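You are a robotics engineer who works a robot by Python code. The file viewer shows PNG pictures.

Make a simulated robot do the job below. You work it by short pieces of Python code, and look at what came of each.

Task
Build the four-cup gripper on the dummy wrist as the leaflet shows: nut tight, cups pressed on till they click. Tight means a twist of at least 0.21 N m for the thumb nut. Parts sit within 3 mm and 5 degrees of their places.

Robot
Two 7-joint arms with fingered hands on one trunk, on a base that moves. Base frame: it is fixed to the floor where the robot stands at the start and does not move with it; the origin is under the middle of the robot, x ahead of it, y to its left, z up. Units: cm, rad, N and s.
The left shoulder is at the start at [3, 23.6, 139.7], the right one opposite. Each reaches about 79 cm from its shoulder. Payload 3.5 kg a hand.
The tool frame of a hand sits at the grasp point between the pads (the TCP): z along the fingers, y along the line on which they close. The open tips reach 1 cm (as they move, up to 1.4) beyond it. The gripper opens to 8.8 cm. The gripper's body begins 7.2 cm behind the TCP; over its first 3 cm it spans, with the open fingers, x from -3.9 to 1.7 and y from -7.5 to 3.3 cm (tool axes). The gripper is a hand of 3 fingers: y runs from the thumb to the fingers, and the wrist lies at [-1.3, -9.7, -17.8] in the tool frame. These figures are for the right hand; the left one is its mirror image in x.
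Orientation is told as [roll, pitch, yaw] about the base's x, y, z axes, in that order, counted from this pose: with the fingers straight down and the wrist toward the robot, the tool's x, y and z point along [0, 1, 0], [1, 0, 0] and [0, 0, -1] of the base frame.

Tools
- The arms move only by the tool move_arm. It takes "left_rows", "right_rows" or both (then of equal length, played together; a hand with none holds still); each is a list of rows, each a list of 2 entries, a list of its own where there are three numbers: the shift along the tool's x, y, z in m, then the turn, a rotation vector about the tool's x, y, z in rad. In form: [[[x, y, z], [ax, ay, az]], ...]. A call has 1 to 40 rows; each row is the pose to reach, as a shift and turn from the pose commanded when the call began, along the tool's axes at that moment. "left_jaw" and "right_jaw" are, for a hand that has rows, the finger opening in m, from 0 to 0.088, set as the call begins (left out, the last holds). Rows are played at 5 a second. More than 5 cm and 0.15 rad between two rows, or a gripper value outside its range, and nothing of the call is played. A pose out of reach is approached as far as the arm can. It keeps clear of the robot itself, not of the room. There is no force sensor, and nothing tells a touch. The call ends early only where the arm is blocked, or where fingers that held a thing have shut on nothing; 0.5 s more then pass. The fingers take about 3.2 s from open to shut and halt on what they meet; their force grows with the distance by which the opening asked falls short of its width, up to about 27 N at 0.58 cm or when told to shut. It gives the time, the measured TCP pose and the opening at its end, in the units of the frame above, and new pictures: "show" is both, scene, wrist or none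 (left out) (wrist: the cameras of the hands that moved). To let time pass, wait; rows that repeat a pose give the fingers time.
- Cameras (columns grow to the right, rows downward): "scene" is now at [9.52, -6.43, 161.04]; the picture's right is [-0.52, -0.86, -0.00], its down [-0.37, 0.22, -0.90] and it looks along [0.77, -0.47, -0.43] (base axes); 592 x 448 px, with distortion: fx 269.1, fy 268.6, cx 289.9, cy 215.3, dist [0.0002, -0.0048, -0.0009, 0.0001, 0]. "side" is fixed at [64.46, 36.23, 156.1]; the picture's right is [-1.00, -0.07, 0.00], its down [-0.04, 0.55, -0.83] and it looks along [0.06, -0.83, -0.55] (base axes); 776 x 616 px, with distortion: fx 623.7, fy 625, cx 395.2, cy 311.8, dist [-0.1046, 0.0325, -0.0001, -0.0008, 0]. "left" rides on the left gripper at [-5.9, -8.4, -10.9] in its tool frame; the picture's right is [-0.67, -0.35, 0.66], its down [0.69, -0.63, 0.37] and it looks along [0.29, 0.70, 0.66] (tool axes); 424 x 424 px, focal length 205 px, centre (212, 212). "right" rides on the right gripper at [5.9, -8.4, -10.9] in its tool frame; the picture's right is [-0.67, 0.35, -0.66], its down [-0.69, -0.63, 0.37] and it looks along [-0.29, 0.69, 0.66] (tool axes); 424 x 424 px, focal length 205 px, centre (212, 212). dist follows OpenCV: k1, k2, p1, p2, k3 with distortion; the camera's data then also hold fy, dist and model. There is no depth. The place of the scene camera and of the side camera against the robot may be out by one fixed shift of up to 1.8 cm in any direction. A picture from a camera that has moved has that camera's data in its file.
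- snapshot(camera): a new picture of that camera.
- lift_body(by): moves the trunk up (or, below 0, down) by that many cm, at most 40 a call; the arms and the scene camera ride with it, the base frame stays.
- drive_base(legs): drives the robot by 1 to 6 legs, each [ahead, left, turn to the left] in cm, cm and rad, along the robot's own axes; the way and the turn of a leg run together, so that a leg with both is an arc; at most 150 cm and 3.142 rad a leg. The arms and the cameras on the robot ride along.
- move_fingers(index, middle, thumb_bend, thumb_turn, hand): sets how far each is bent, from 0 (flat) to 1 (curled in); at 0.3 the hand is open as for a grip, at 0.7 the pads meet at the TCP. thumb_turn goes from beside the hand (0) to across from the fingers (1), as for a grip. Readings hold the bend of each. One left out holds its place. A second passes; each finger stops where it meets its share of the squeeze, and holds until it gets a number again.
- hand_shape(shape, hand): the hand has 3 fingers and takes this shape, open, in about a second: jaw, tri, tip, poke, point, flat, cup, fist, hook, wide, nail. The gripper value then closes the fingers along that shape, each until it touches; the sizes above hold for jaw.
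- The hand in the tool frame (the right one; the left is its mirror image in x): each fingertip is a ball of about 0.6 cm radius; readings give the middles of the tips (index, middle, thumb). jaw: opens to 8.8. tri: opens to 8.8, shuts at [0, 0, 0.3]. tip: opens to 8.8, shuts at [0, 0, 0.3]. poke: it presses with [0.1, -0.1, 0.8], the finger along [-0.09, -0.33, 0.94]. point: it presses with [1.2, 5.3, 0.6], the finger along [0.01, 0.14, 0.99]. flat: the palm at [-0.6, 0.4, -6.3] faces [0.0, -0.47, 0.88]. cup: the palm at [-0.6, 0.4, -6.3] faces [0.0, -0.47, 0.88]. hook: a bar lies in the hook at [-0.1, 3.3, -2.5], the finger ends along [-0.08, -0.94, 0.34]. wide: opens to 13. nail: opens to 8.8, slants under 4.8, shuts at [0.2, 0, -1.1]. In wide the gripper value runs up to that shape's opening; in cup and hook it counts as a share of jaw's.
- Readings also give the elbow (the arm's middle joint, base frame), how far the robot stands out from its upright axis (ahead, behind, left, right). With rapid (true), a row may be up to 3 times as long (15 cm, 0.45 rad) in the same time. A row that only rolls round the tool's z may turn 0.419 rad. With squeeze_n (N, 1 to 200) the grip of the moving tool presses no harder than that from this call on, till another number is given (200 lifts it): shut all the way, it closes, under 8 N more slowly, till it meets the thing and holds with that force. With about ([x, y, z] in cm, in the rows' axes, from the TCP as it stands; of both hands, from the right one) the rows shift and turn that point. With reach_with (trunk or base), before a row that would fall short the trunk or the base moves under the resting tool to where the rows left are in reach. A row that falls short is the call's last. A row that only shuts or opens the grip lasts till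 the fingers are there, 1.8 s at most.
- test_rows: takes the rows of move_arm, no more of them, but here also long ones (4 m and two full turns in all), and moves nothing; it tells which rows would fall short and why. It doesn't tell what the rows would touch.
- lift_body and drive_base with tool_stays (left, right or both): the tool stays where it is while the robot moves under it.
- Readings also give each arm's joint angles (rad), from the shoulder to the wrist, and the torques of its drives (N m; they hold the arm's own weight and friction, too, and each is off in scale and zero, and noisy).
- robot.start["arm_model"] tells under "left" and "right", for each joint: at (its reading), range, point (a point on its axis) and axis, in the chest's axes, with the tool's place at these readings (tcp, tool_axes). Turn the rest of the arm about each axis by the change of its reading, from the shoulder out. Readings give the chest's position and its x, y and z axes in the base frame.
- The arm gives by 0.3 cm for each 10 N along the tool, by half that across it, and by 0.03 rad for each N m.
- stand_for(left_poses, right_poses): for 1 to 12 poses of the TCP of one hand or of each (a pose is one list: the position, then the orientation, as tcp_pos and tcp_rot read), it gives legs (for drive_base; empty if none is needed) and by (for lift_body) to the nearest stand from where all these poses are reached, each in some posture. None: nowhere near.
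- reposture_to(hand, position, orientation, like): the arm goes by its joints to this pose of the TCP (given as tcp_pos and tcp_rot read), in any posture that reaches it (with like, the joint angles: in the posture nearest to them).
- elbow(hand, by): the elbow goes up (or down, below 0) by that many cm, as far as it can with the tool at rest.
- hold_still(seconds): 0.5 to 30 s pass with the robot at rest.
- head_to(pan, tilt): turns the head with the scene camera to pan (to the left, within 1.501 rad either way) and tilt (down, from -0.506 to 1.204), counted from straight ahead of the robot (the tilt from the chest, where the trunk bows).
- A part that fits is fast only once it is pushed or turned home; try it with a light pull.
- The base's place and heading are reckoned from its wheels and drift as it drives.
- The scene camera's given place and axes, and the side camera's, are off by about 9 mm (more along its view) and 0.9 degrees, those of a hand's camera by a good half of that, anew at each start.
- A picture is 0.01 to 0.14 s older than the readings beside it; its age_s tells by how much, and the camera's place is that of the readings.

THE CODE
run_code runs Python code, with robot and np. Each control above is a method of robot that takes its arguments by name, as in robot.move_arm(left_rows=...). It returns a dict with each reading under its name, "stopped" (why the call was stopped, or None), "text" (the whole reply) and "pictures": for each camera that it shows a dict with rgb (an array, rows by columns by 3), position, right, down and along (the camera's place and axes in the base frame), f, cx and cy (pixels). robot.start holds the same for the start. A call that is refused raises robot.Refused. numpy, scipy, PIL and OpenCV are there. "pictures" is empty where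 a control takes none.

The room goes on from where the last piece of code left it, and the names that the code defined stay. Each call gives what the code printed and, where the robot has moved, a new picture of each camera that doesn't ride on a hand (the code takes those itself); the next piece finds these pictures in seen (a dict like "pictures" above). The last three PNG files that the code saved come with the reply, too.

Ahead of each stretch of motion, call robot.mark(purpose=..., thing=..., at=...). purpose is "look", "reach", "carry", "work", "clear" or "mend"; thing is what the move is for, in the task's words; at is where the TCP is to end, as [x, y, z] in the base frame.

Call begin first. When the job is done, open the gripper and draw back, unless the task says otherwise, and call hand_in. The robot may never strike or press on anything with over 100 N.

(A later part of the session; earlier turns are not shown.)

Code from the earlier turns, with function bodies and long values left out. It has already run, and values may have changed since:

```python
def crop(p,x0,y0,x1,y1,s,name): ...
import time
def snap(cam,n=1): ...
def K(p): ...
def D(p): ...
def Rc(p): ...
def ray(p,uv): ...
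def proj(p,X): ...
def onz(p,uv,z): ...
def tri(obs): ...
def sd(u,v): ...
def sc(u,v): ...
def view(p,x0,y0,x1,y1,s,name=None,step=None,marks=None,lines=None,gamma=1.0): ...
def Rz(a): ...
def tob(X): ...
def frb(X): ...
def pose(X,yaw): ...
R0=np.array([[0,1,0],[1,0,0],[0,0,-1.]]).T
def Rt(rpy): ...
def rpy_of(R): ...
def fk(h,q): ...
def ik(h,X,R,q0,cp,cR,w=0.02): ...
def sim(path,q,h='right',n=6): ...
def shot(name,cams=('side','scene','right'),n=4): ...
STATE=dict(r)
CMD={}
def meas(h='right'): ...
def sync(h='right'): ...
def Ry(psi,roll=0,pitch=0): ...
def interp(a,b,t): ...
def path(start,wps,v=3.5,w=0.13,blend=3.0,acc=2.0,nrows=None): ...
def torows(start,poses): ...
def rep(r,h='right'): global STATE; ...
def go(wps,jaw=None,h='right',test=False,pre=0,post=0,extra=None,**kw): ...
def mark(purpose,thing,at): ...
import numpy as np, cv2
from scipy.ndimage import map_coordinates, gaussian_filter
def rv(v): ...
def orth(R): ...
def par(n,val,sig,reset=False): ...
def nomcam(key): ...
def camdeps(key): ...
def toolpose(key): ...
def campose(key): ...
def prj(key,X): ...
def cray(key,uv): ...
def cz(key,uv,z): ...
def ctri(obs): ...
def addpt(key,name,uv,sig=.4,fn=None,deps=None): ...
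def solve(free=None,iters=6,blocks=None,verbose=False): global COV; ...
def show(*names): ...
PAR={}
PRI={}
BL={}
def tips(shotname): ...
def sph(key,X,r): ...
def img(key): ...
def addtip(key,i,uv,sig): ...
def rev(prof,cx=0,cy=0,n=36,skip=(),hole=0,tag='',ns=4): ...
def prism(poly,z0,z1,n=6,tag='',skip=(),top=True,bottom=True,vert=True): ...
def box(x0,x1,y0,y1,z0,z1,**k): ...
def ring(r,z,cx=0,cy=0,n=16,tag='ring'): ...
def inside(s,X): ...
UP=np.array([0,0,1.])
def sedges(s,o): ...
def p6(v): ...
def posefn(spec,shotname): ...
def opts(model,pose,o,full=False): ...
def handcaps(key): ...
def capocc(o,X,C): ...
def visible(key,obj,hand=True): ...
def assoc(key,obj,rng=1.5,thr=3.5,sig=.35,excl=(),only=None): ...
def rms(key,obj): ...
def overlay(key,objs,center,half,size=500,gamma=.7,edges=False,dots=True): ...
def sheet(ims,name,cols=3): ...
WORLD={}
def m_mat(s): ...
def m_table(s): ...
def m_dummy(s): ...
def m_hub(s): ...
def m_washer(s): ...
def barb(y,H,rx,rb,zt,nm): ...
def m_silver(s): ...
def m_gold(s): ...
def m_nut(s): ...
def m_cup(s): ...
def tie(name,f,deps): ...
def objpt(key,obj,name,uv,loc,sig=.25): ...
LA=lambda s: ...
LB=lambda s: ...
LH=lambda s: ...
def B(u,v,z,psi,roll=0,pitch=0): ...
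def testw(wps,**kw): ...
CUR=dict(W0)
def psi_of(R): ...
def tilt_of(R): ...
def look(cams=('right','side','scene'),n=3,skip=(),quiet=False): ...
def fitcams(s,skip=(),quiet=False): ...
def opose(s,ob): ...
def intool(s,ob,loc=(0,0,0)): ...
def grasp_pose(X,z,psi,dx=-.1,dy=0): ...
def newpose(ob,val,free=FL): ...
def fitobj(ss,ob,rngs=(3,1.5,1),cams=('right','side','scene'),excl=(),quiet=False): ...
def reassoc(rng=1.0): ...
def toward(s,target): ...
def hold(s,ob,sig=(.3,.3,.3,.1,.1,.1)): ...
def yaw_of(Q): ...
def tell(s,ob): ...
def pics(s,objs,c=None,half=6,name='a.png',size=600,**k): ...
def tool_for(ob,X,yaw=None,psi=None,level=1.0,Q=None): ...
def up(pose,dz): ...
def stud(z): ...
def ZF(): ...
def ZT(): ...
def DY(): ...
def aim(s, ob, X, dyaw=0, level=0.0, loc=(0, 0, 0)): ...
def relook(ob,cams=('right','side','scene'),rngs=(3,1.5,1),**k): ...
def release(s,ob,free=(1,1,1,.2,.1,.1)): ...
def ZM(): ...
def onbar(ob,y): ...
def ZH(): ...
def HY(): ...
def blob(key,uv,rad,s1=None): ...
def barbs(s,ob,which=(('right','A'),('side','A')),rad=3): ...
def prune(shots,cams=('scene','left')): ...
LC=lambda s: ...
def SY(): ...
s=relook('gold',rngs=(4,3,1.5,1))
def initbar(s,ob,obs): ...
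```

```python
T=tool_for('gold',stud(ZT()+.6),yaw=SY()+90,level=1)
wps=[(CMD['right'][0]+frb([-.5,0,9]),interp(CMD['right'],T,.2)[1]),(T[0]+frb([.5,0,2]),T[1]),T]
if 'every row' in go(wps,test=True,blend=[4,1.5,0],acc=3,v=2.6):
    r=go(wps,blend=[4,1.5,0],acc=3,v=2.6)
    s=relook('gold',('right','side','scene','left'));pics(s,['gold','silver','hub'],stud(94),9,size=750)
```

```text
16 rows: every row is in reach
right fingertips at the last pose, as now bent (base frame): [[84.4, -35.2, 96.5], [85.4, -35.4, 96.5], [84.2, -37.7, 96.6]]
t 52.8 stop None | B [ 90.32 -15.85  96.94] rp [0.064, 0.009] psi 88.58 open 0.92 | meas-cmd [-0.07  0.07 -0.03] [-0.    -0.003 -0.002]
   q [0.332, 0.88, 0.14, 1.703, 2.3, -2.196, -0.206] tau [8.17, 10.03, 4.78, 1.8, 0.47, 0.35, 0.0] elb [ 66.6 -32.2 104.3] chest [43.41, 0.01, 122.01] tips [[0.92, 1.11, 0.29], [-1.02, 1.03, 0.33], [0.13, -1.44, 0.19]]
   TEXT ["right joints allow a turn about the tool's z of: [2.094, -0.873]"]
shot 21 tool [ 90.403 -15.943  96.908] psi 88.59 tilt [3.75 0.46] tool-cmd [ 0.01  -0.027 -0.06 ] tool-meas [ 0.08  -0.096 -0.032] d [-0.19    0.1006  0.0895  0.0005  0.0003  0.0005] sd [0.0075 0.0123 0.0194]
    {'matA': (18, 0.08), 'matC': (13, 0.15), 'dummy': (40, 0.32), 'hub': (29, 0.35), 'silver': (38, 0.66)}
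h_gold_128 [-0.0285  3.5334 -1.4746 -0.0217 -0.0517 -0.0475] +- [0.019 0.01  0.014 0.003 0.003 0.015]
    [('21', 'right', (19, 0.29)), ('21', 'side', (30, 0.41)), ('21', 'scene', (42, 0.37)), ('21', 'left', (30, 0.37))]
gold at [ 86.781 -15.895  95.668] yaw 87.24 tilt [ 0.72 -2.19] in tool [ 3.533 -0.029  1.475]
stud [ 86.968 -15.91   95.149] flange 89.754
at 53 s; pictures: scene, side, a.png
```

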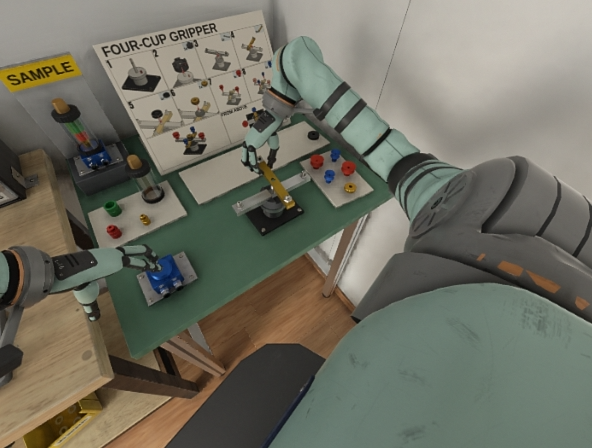

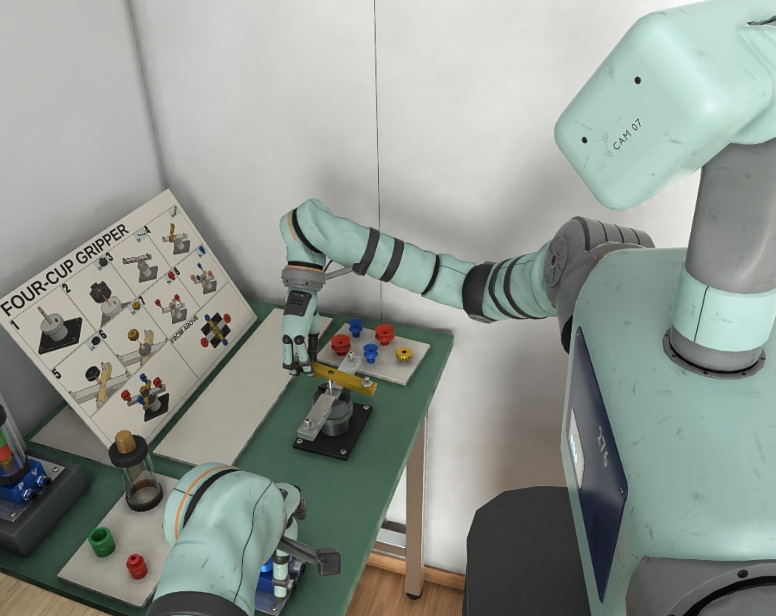

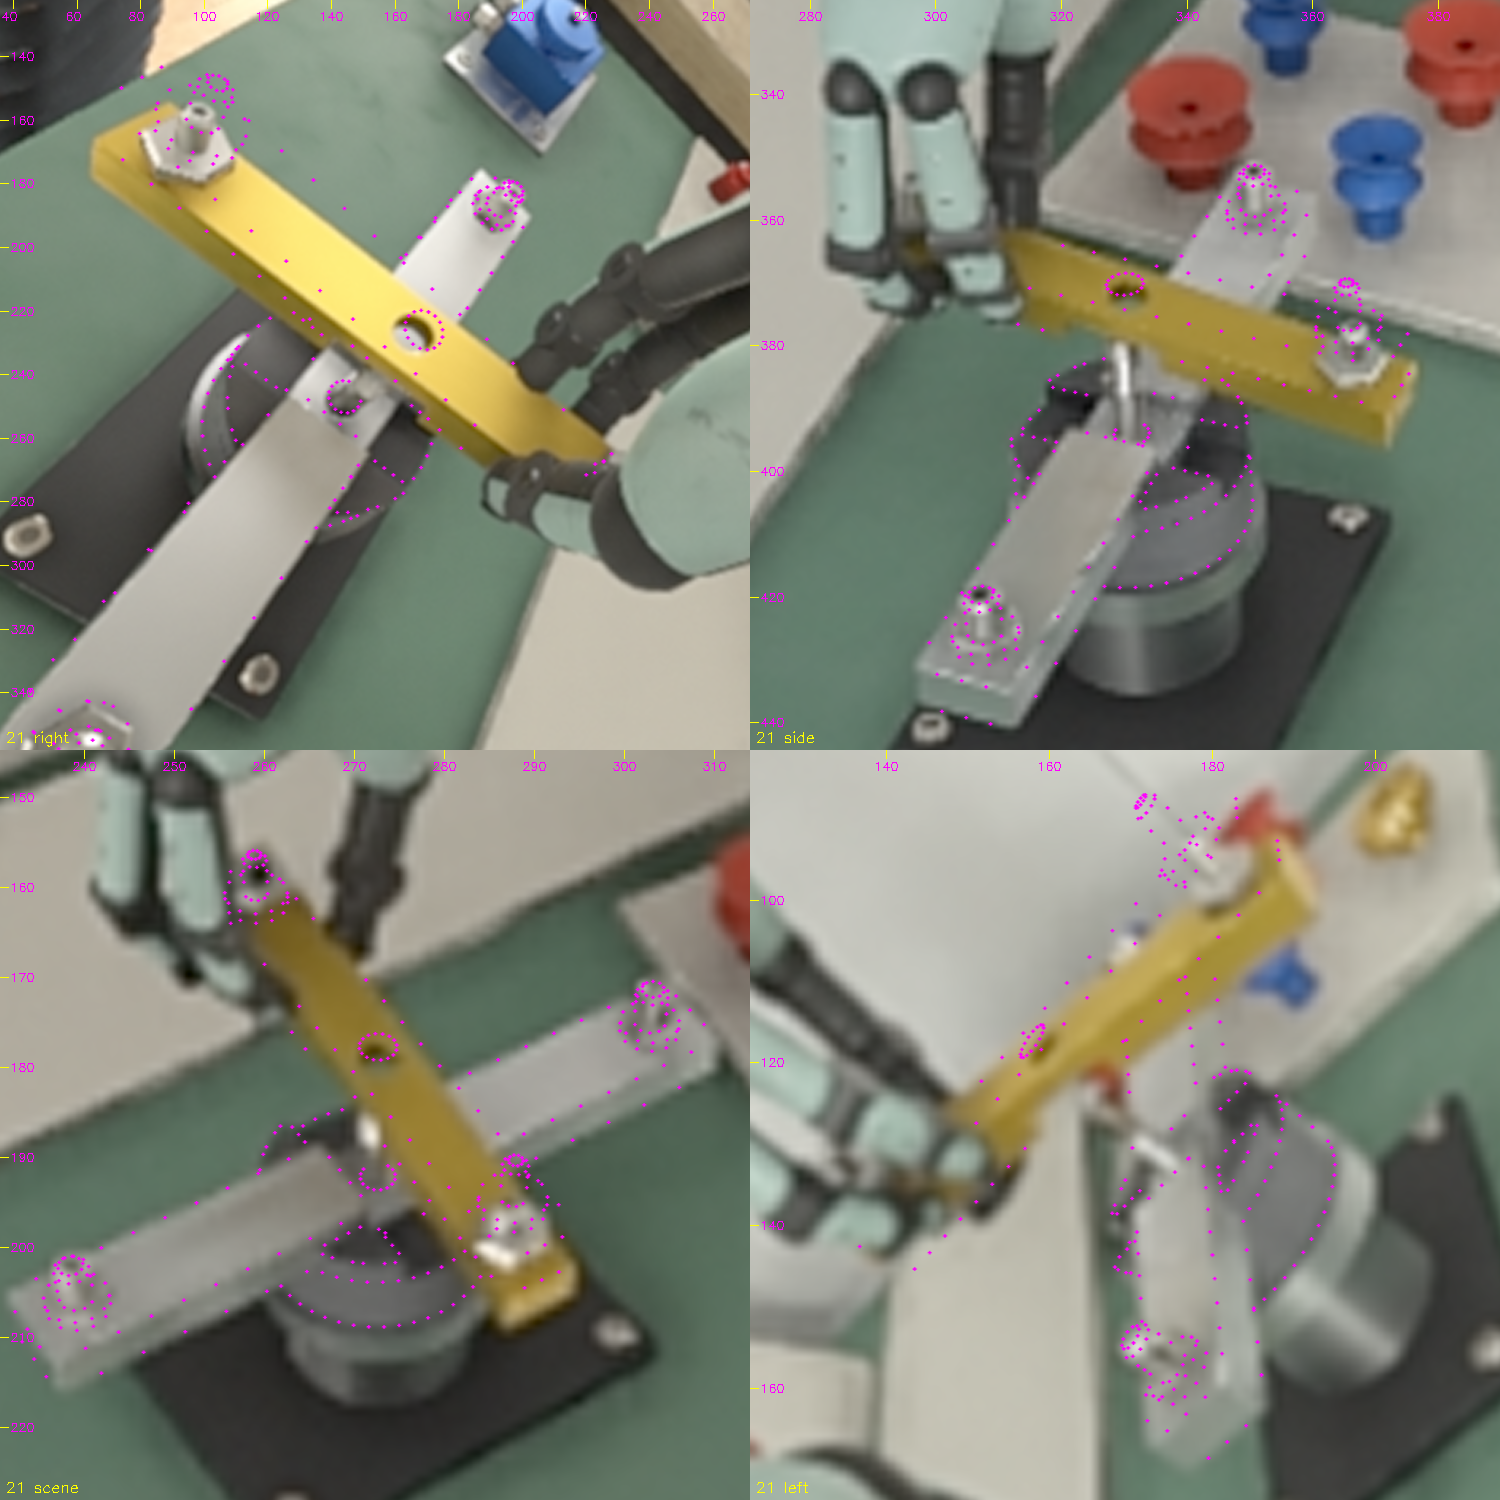

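```python
initbar(s,'gold',[('right','C',(166.3,227)),('right','A',(98.3,157)),('side','C',(330.3,371.3)),('side','A',(366.8,376.3)),('scene','C',(272.4,178.3))])
fitcams(s,('matT',));barbs(s,'silver',(('right','A'),('side','A'),('side','B')),rad=4)
assoc((s,'side'),'silver');assoc((s,'left'),'gold',1.5,sig=.6)
prune(('15','18','19','20'));prune(('19',),('right','side'))
PRI['s_gold'][1][3:5]=.1;PAR['s_gold'][3:5]=[1.24,.6];PRI['s_gold'][0][3:5]=[1.24,.6]
t=time.time();solve(iters=3);reassoc();solve(iters=3);print(time.time()-t)
show('m_right','k_right','o_dummy','s_gold',CUR['hub'][1],CUR['silver'][1]);tell(s,'gold');print(stud(ZT()),HY(),SY(),ZM(),ZH())
pics(s,['gold','silver','hub'],stud(95),8,size=750)
```

```text
h_gold_128 [-0.1231  3.4117 -1.8167 -0.0302 -0.185   0.0356] +- [0.01  0.008 0.01  0.002 0.003 0.007]
    [('21', 'right', (52, 0.16)), ('21', 'side', (49, 0.21)), ('21', 'scene', (54, 0.13))]
gold at [ 86.878 -15.995  95.319] yaw 86.82 tilt [-6.77  2.74] in tool [ 3.412 -0.123  1.817]
shot 21 tool [ 90.368 -15.871  96.969] psi 88.51 tilt [3.75 0.55] tool-cmd [-0.026  0.045  0.002] tool-meas [ 0.044 -0.024  0.029] d [-0.2257  0.173   0.1508 -0.0012  0.0004 -0.001 ] sd [0.0056 0.008  0.0147]
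    {'matA': (18, 0.16), 'matC': (12, 0.12), 'dummy': (48, 0.28), 'hub': (46, 0.32), 'silver': (58, 0.35)}
barb right A [199.4 178.8] [ 1.94 -3.45] -3.9
barb side A [307.  419.6] [-0.08  0.03] -31.6
barb side B [350.6 352.2] [ 0.04 -0.02] -21.3
41.534945249557495
m_right [ 0.3825  0.3805 -0.0512  0.0045  0.002   0.0002] +- [0.027 0.027 0.042 0.001 0.001 0.001]
k_right [-0.0009 -1.0384 -0.0614 -0.0002] +- [0.001 0.183 0.134 0.   ]
o_dummy [ 86.9995 -15.9096  85.0414  -0.0044   0.       0.    ] +- [0.025 0.027 0.045 0.002 0.    0.   ]
s_gold [0.9007 6.9995 1.1627 1.2401 0.6    0.4347 5.7079 2.6421] +- [0.002 0.009 0.006 0.1   0.1   0.002 0.012 0.016]
o_hub_91 [ 87.0021 -15.9012  89.743   -1.5827   0.0102   0.0062] +- [0.026 0.028 0.044 0.003 0.003 0.003]
o_silver_113 [ 86.9925 -15.9175  91.5697  -0.0249   0.0025  -0.0129] +- [0.027 0.028 0.044 0.002 0.002 0.007]
gold at [ 86.878 -15.944  95.372] yaw 86.73 tilt [-6.87  2.78] in tool [ 3.424 -0.114  1.786]
[ 86.9995 -15.9096  95.1406] -0.6848626487616514 -1.4239319291794537 85.67583905211208 91.52329325564895
at 53 s; pictures: a.png
```

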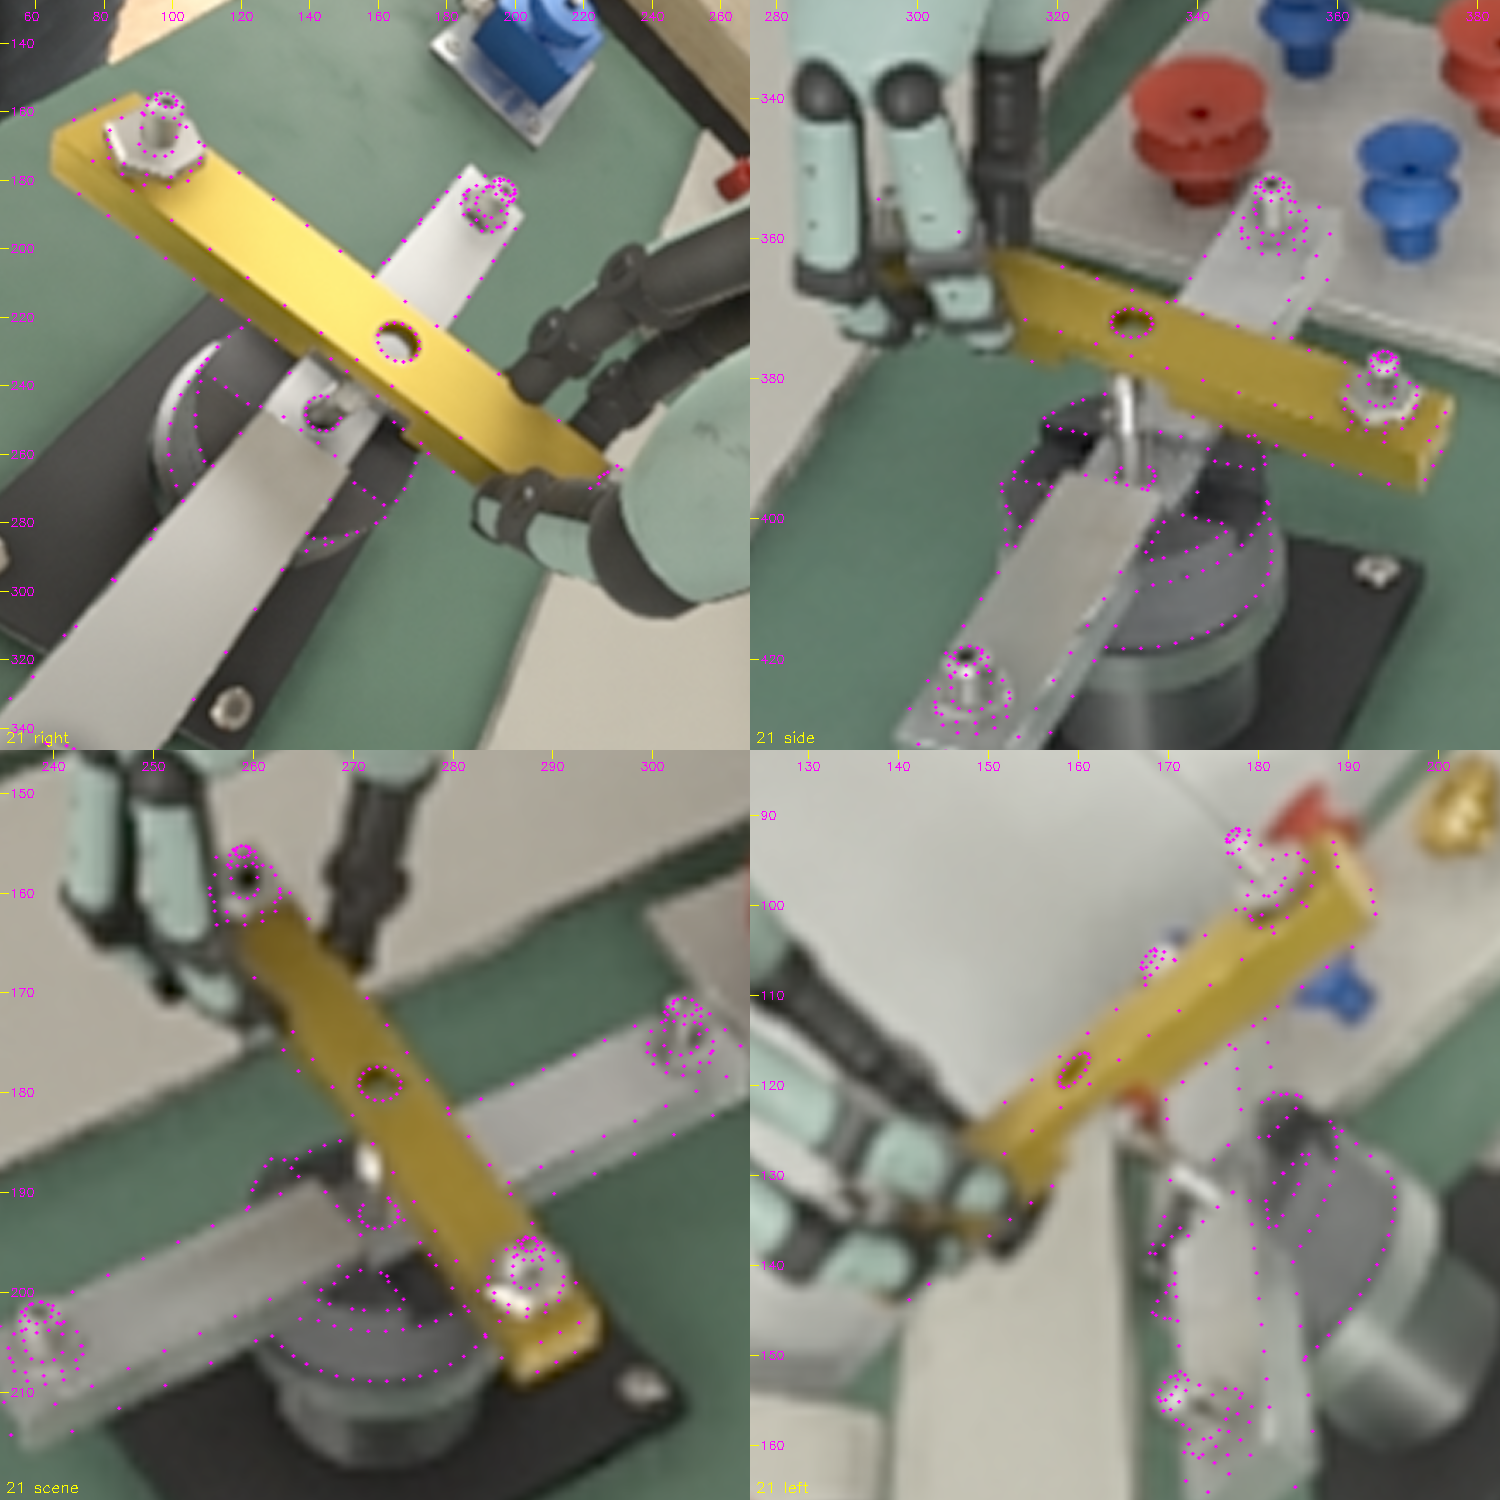

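```python
BL.pop(((s,'right'),'pt','silver.A'),None)
GY=(SY()*.5+HY()*.5)+90
dy=GY-yaw_of(opose(s,'gold')[1])
A=aim(s,'gold',stud(ZT()+.4),dy,.8,loc=(0,0,.6));A2=up(A,-.95)
r=go([A,A2],v=.35,w=.04,blend=.1)
s=relook('gold',rngs=(4,3,1.5,1));pics(s,['gold','silver','hub'],stud(95),8,size=600)
```

```text
t 54.5 stop None | B [ 90.68 -15.77  95.42] rp [0.165, -0.027] psi 90.64 open 0.92 | meas-cmd [0.01 0.03 0.18] [ 0.     0.001 -0.004]
   q [0.38, 0.867, 0.079, 1.567, 2.384, -2.258, -0.22] tau [6.64, 9.47, 4.15, 1.74, 0.02, -0.06, -0.15] elb [ 67.8 -31.5 104.7] chest [43.4, 0.06, 122.03] tips [[0.56, 1.02, 0.3], [-1.06, 0.96, 0.46], [0.19, -1.45, 0.24]]
   TEXT ["right joints allow a turn about the tool's z of: [2.443, -0.698]"]
shot 22 tool [ 90.647 -15.695  95.333] psi 90.70 tilt [ 9.38 -1.29] tool-cmd [-0.018  0.106  0.091] tool-meas [-0.029  0.079 -0.087] d [ 0.0954 -0.0108  0.0397  0.0004 -0.0005 -0.0005] sd [0.0047 0.0064 0.0121]
    {'matA': (18, 0.08), 'matC': (7, 0.19), 'dummy': (43, 0.28), 'hub': (37, 0.24), 'silver': (50, 0.17)}
h_gold_131 [ 0.0545  3.4093 -1.5981 -0.0393 -0.193  -0.0354] +- [0.018 0.017 0.013 0.004 0.004 0.017]
    [('22', 'right', (20, 0.32)), ('22', 'side', (36, 0.51)), ('22', 'scene', (48, 0.23))]
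gold at [ 87.022 -15.66   94.315] yaw 88.31 tilt [-1.61 -3.46] in tool [3.409 0.055 1.598]
stud [ 86.999 -15.91   95.141] flange 89.752
at 54 s; pictures: scene, side, a.png
```

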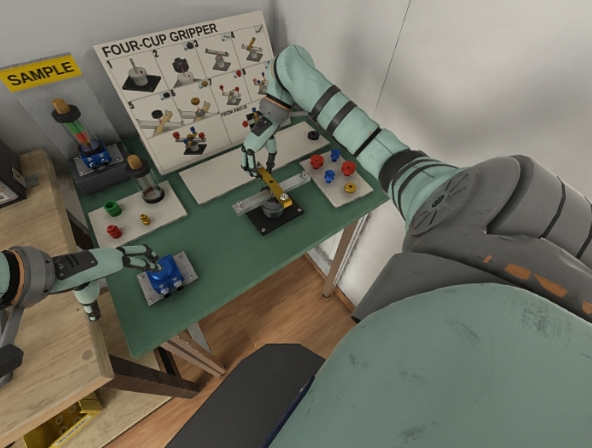

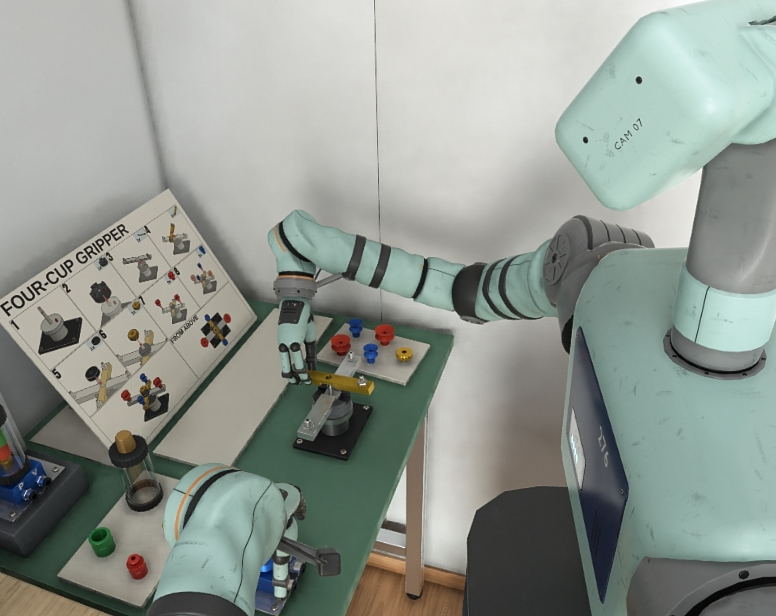

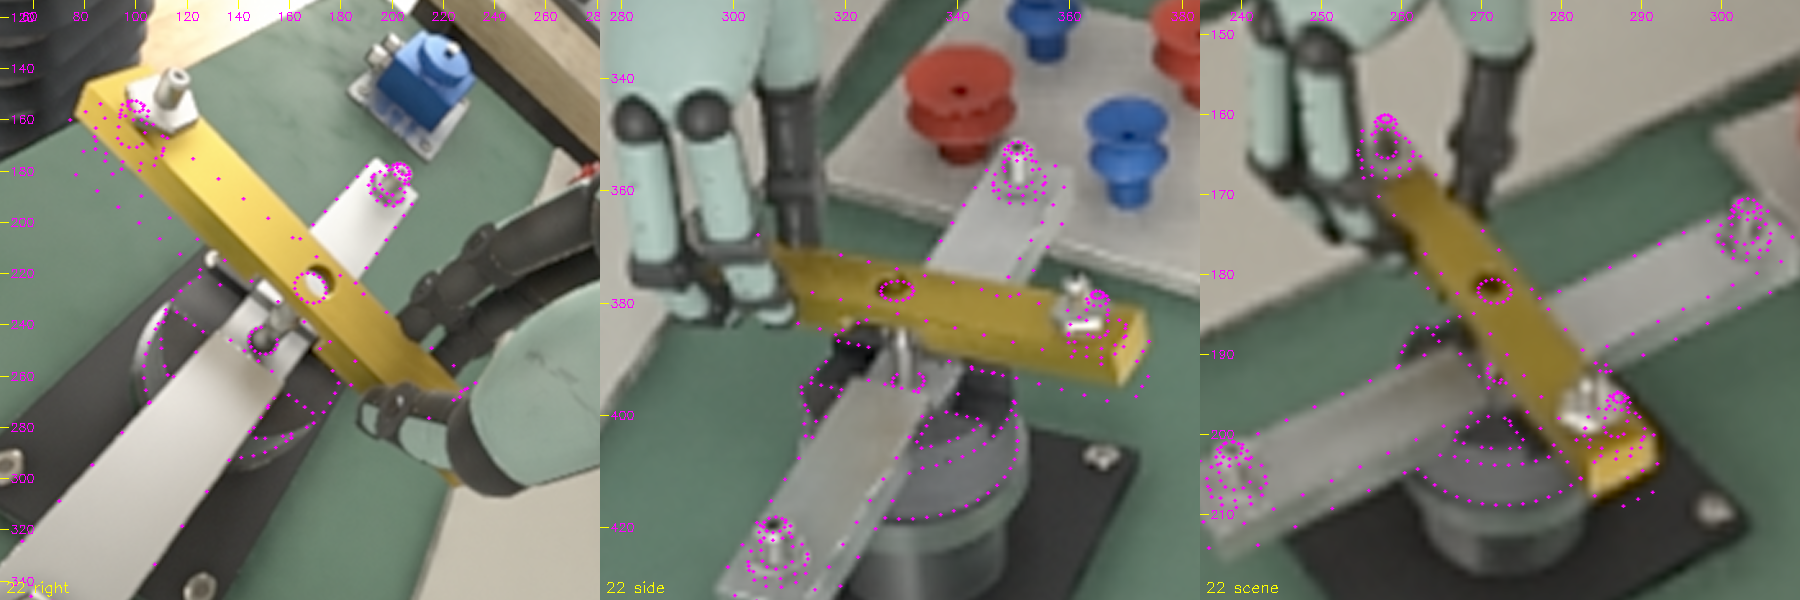

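```python
initbar(s,'gold',[('right','C',(171.3,222.5)),('right','A',(116.3,143)),('side','C',(328.3,377)),('side','A',(361.5,375.5)),('scene','C',(271,181.3))])
q,Q=opose(s,'gold');print('entry',q+Q@[0,0,.6],stud(ZT()))
pics(s,['gold'],stud(95),8,size=600);pics(s,['gold','dummy'],stud(95),2.5,'b.png',size=600)
```

```text
h_gold_131 [ 0.1634  3.5178 -1.3235 -0.1102 -0.0582  0.049 ] +- [0.01  0.008 0.01  0.002 0.002 0.007]
    [('22', 'right', (51, 0.2)), ('22', 'side', (52, 0.21)), ('22', 'scene', (52, 0.2))]
gold at [ 86.958 -15.559  94.607] yaw 84.80 tilt [6.03 1.46] in tool [3.518 0.163 1.323]
entry [ 87.0215 -15.5434  95.2031] [ 86.9995 -15.9096  95.1406]
at 54 s; pictures: a.png, b.png
```

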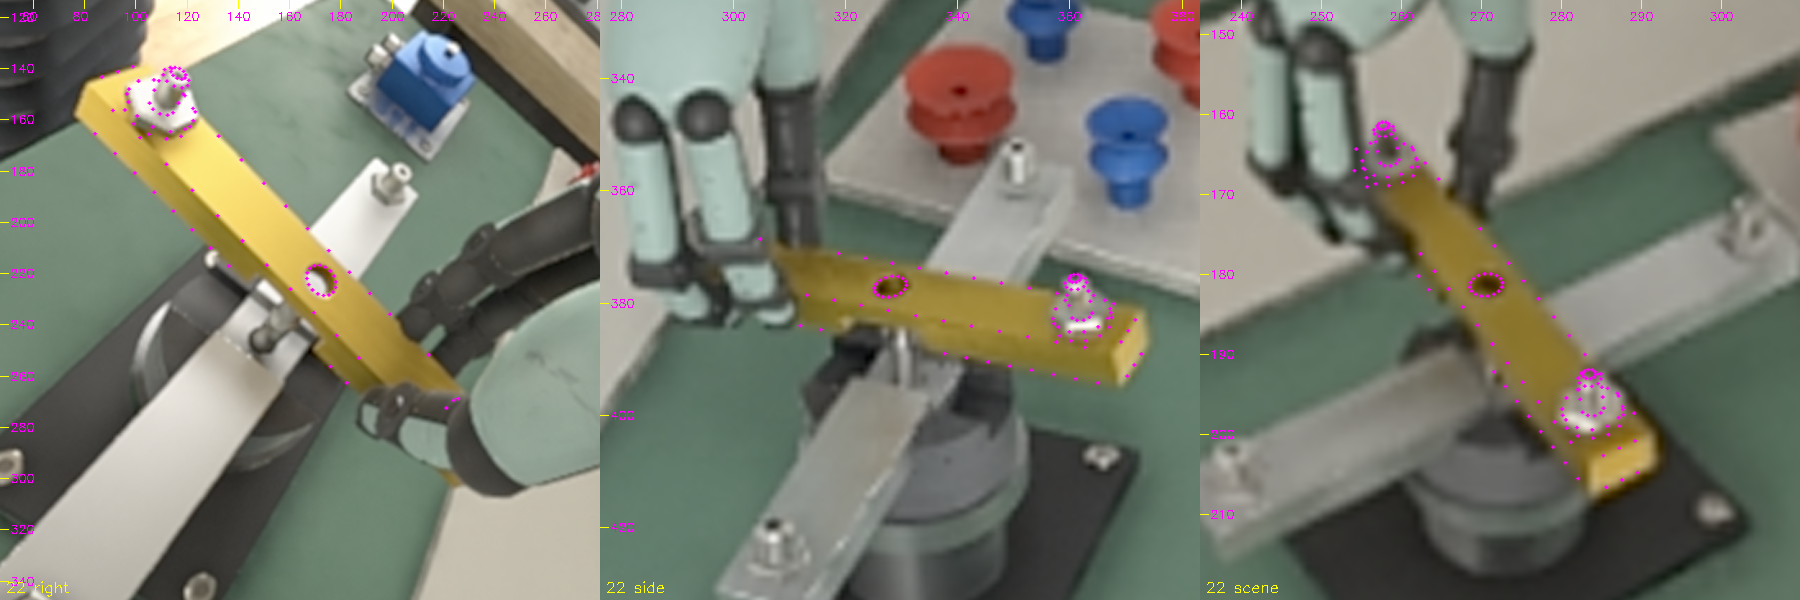

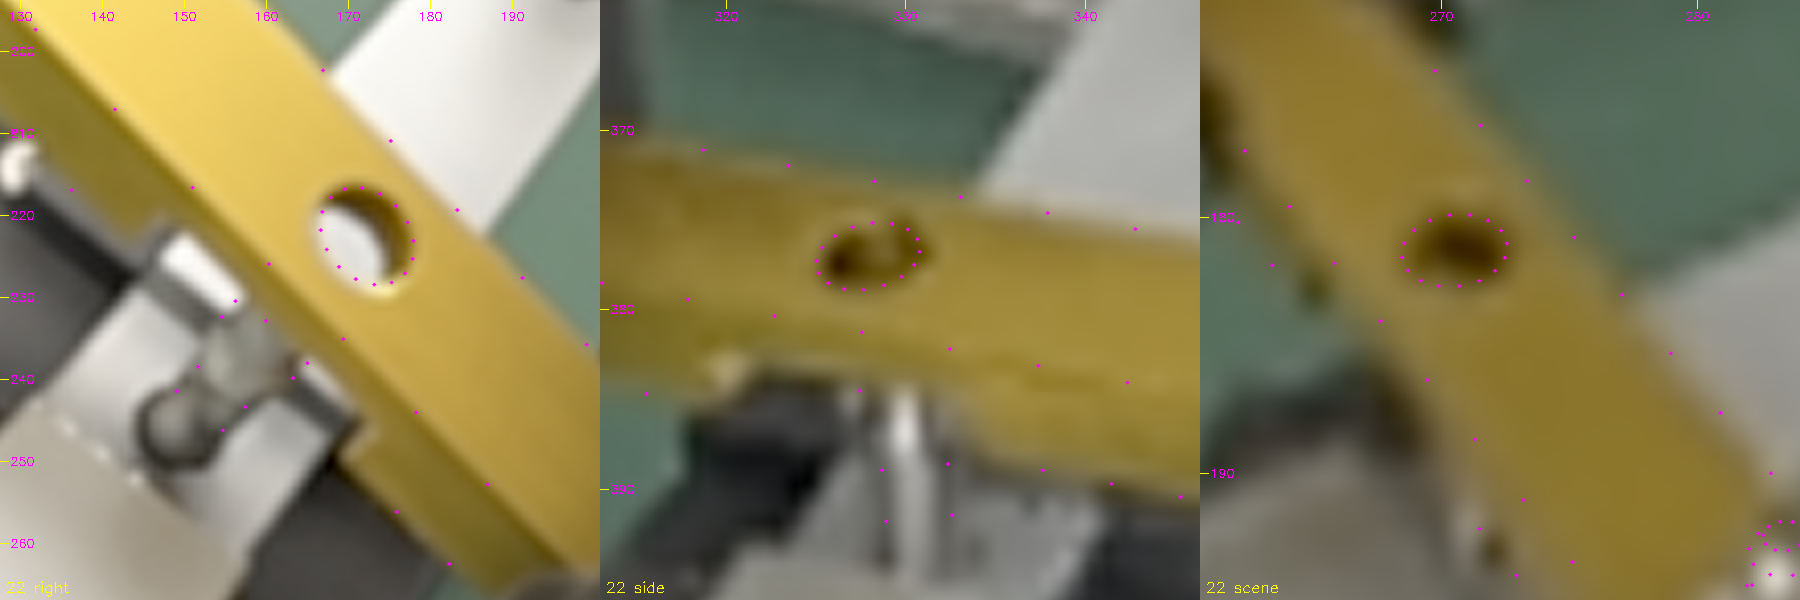

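```python
A=aim(s,'gold',stud(ZT()+.28)+[0,-.03,0],2.5,0,loc=(0,0,.6))
mark('mend','gold bar',A[0])
r=go([A],v=.16,w=.04)
s=relook('gold',rngs=(4,3,1.5,1));pics(s,['gold'],stud(95),8,size=600)
```

```text
t 55.5 stop None | B [ 90.64 -15.89  95.2 ] rp [0.16, -0.024] psi 92.88 open 1.02 | meas-cmd [-0.01  0.15 -0.26] [-0.004 -0.003 -0.009]
   q [0.393, 0.876, 0.063, 1.552, 2.407, -2.279, -0.243] tau [8.67, 11.19, 5.17, 1.43, 0.22, -0.03, -0.18] elb [ 67.8 -31.4 104.7] chest [43.46, 0.14, 121.91] tips [[0.56, 1.02, 0.3], [-0.95, 0.98, 0.28], [0.1, -1.45, 0.18]]
   TEXT ["right joints allow a turn about the tool's z of: [2.618, -0.698]"]
shot 23 tool [ 90.619 -15.852  95.269] psi 92.74 tilt [ 9.23 -0.87] tool-cmd [-0.033  0.186 -0.19 ] tool-meas [-0.022  0.033  0.069] d [-0.1506 -0.0304 -0.0894 -0.0007 -0.0012 -0.0037] sd [0.0048 0.0065 0.0122]
    {'matA': (18, 0.04), 'matC': (7, 0.34), 'dummy': (42, 0.28), 'hub': (37, 0.25), 'silver': (53, 0.16)}
h_gold_134 [-0.0052  3.5548 -1.5273 -0.1308 -0.0131  0.2109] +- [0.017 0.022 0.013 0.003 0.004 0.014]
    [('23', 'right', (23, 0.23)), ('23', 'side', (32, 0.42)), ('23', 'scene', (44, 0.47))]
gold at [ 86.868 -16.015  94.331] yaw 87.05 tilt [ 7.72 11.09] in tool [ 3.555 -0.005  1.527]
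stud [ 86.999 -15.91   95.141] flange 89.752
at 55 s; pictures: scene, side, a.png
```

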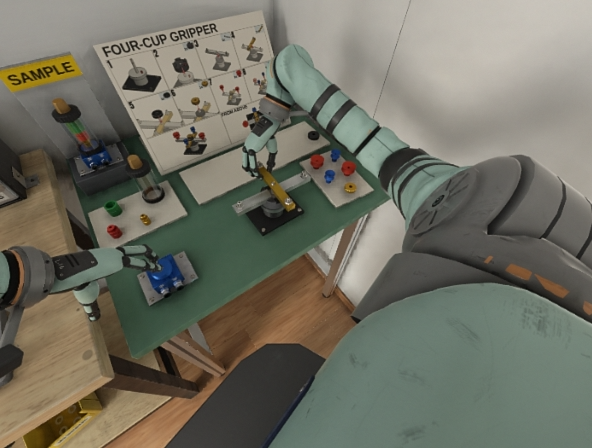

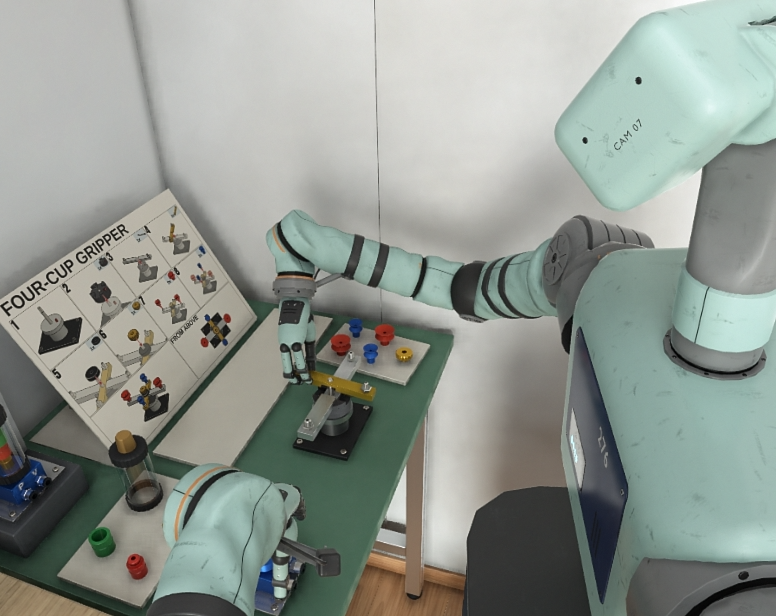

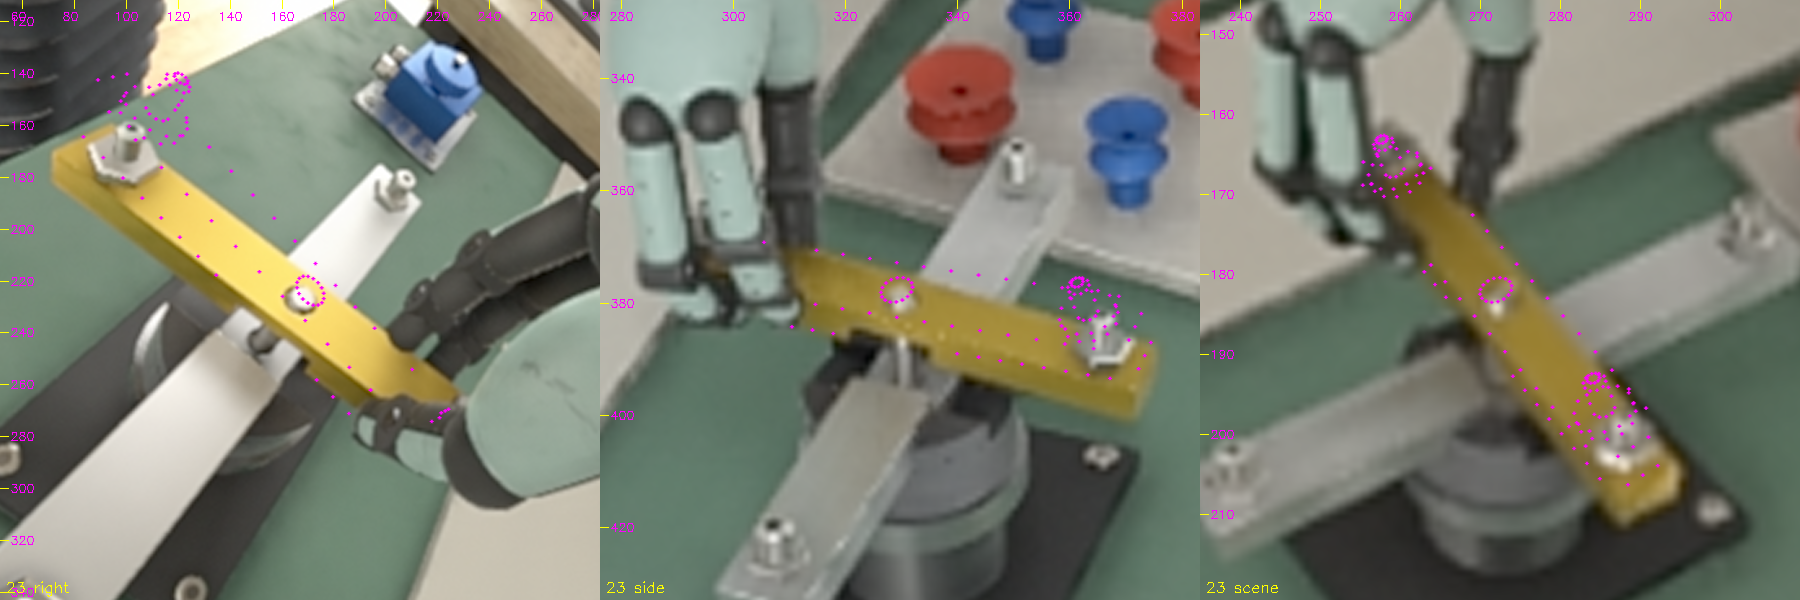

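```python
def coarse(s,ob,yr=.2,dr=.2,cams=('right','side','scene'),piv=None):
    n=WORLD[s][ob][1][1];model=WORLD[s][ob][0];v0=PAR[n].copy();q0,Q0=p6(v0);data=[]
    piv=np.array([0,0,-.3]) if piv is None else q0+Q0@piv
    tp,tR=toolpose((s,'right'));tR=tR@R0.T
    for c_ in cams:
        key=(s,c_);ok,uv,nr,F,G=visible(key,ob);ok&=np.array([not g.startswith('x') for g in G])
        p,R=opose(s,ob);Xl=(opts(model,(p,R),campose(key)[0])[ok]-p)@R
        a=np.asarray(img(key)['rgb'],np.float32);sg=2 if c_=='right' else .8
        gx=np.dstack([gaussian_filter(a[...,i],sg,order=(0,1)) for i in range(3)])*sg;gy=np.dstack([gaussian_filter(a[...,i],sg,order=(1,0)) for i in range(3)])*sg
        data.append((key,Xl,nr[ok],gx,gy))
    def pose_(x):
        d=rv([x[1],x[2],x[0]]);return piv+d@(q0-piv)+x[3:],d@Q0
    def score(x):
        q,Q=pose_(x);t=0
        for key,Xl,nr,gx,gy in data:
            uv=prj(key,(Xl@Q.T+q)@tR.T+tp).astype(np.float32)[None]
            g=cv2.remap(gx,uv[...,0],uv[...,1],cv2.INTER_LINEAR)[0]*nr[:,:1]+cv2.remap(gy,uv[...,0],uv[...,1],cv2.INTER_LINEAR)[0]*nr[:,1:]
            t+=np.sqrt(np.linalg.norm(g,axis=1)).sum()
        return -t+20*(x[3:]**2).sum()+300*x[2]**2
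    from scipy.optimize import minimize
    c=sorted([(score(np.array([a,b,0,0,0,0.])),a,b) for a in np.arange(-yr,yr+.001,.015) for b in np.arange(-dr,dr+.001,.015)])[:5]
    best=min([minimize(score,np.array([a,b,0,0,0,0.]),method='Nelder-Mead',options=dict(initial_simplex=np.array([a,b,0,0,0,0.])+np.vstack([np.zeros(6),np.diag([.02,.02,.03,.1,.1,.1])]),maxfev=400)) for _,a,b in c],key=lambda r:r.fun)
    q,Q=pose_(best.x);ax=np.cross(UP,Q[:,2]);Y=rv(ax).T@Q;PAR[n][:]=[*q,np.arctan2(Y[1,0],Y[0,0]),ax[0],ax[1]];PRI[n]=(PAR[n].copy(),PRI[n][1])
def relook2(ob,cams=('right','side','scene'),skip=(),**k):
    s=look(cams,skip=('matT',)+skip);hold(s,ob);coarse(s,ob,**k);fitobj(s,ob,(2,1.5,1),cams);tell(s,ob);return s
n=CUR['gold'][1][1];PAR[n][:]=PRI[n][0];coarse(s,'gold');fitobj(s,'gold',(2,1.5,1));tell(s,'gold')
q_=rms((s,'right'),'gold');pics(s,['gold'],stud(95),8,'b.png',size=500)
if q_[0]>38 and q_[1]<.3:
    A=aim(s,'gold',stud(ZH()+1.2+.25+.9),GY-yaw_of(opose(s,'gold')[1]),.3,loc=(0,0,.9))
    mark('carry','gold bar',up(A,-1.45)[0])
    r=go([A],v=.5,w=.04)
    s=relook2('gold',piv=np.array([0,0,.9]));print(ZH(),GY);pics(s,['gold','silver'],stud(93),8)
```

```text
h_gold_134 [ 0.0049  3.2697 -1.9493 -0.0719 -0.2429  0.0524] +- [0.011 0.01  0.01  0.002 0.003 0.008]
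    [('23', 'right', (50, 0.2)), ('23', 'side', (48, 0.2)), ('23', 'scene', (56, 0.15))]
gold at [ 87.081 -15.984  93.87 ] yaw 88.76 tilt [-4.77  1.43] in tool [3.27  0.005 1.949]
t 56.7 stop None | B [ 90.67 -15.79  94.46] rp [0.182, -0.031] psi 93.11 open 1.01 | meas-cmd [ 0.01  0.19 -0.02] [-0.006 -0.005 -0.007]
   q [0.396, 0.866, 0.049, 1.518, 2.409, -2.283, -0.258] tau [7.73, 10.32, 5.36, 1.9, 0.03, -0.01, -0.14] elb [ 68.  -31.1 104.4] chest [43.51, 0.15, 121.91] tips [[0.56, 1.02, 0.3], [-0.95, 0.98, 0.28], [0.1, -1.45, 0.18]]
   TEXT ["right joints allow a turn about the tool's z of: [2.618, -0.524]"]
shot 24 tool [ 90.624 -15.874  94.339] psi 93.07 tilt [10.5  -1.14] tool-cmd [-0.037  0.105 -0.136] tool-meas [-0.045 -0.088 -0.121] d [-0.0458 -0.0323  0.0439  0.0001 -0.0016 -0.0022] sd [0.0041 0.0059 0.011 ]
    {'matA': (15, 0.07), 'matC': (5, 0.39), 'dummy': (52, 0.3), 'hub': (42, 0.37), 'silver': (48, 0.19)}
h_gold_137 [ 0.0547  3.2554 -1.8853 -0.0805 -0.2258  0.0426] +- [0.011 0.01  0.011 0.002 0.003 0.008]
    [('24', 'right', (45, 0.19)), ('24', 'side', (40, 0.2)), ('24', 'scene', (48, 0.14))]
gold at [ 87.08  -15.971  93.08 ] yaw 88.63 tilt [-2.49  0.56] in tool [3.255 0.055 1.885]
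91.52329325564895 88.94560271102945
at 57 s; pictures: scene, side, b.png, a.png
```

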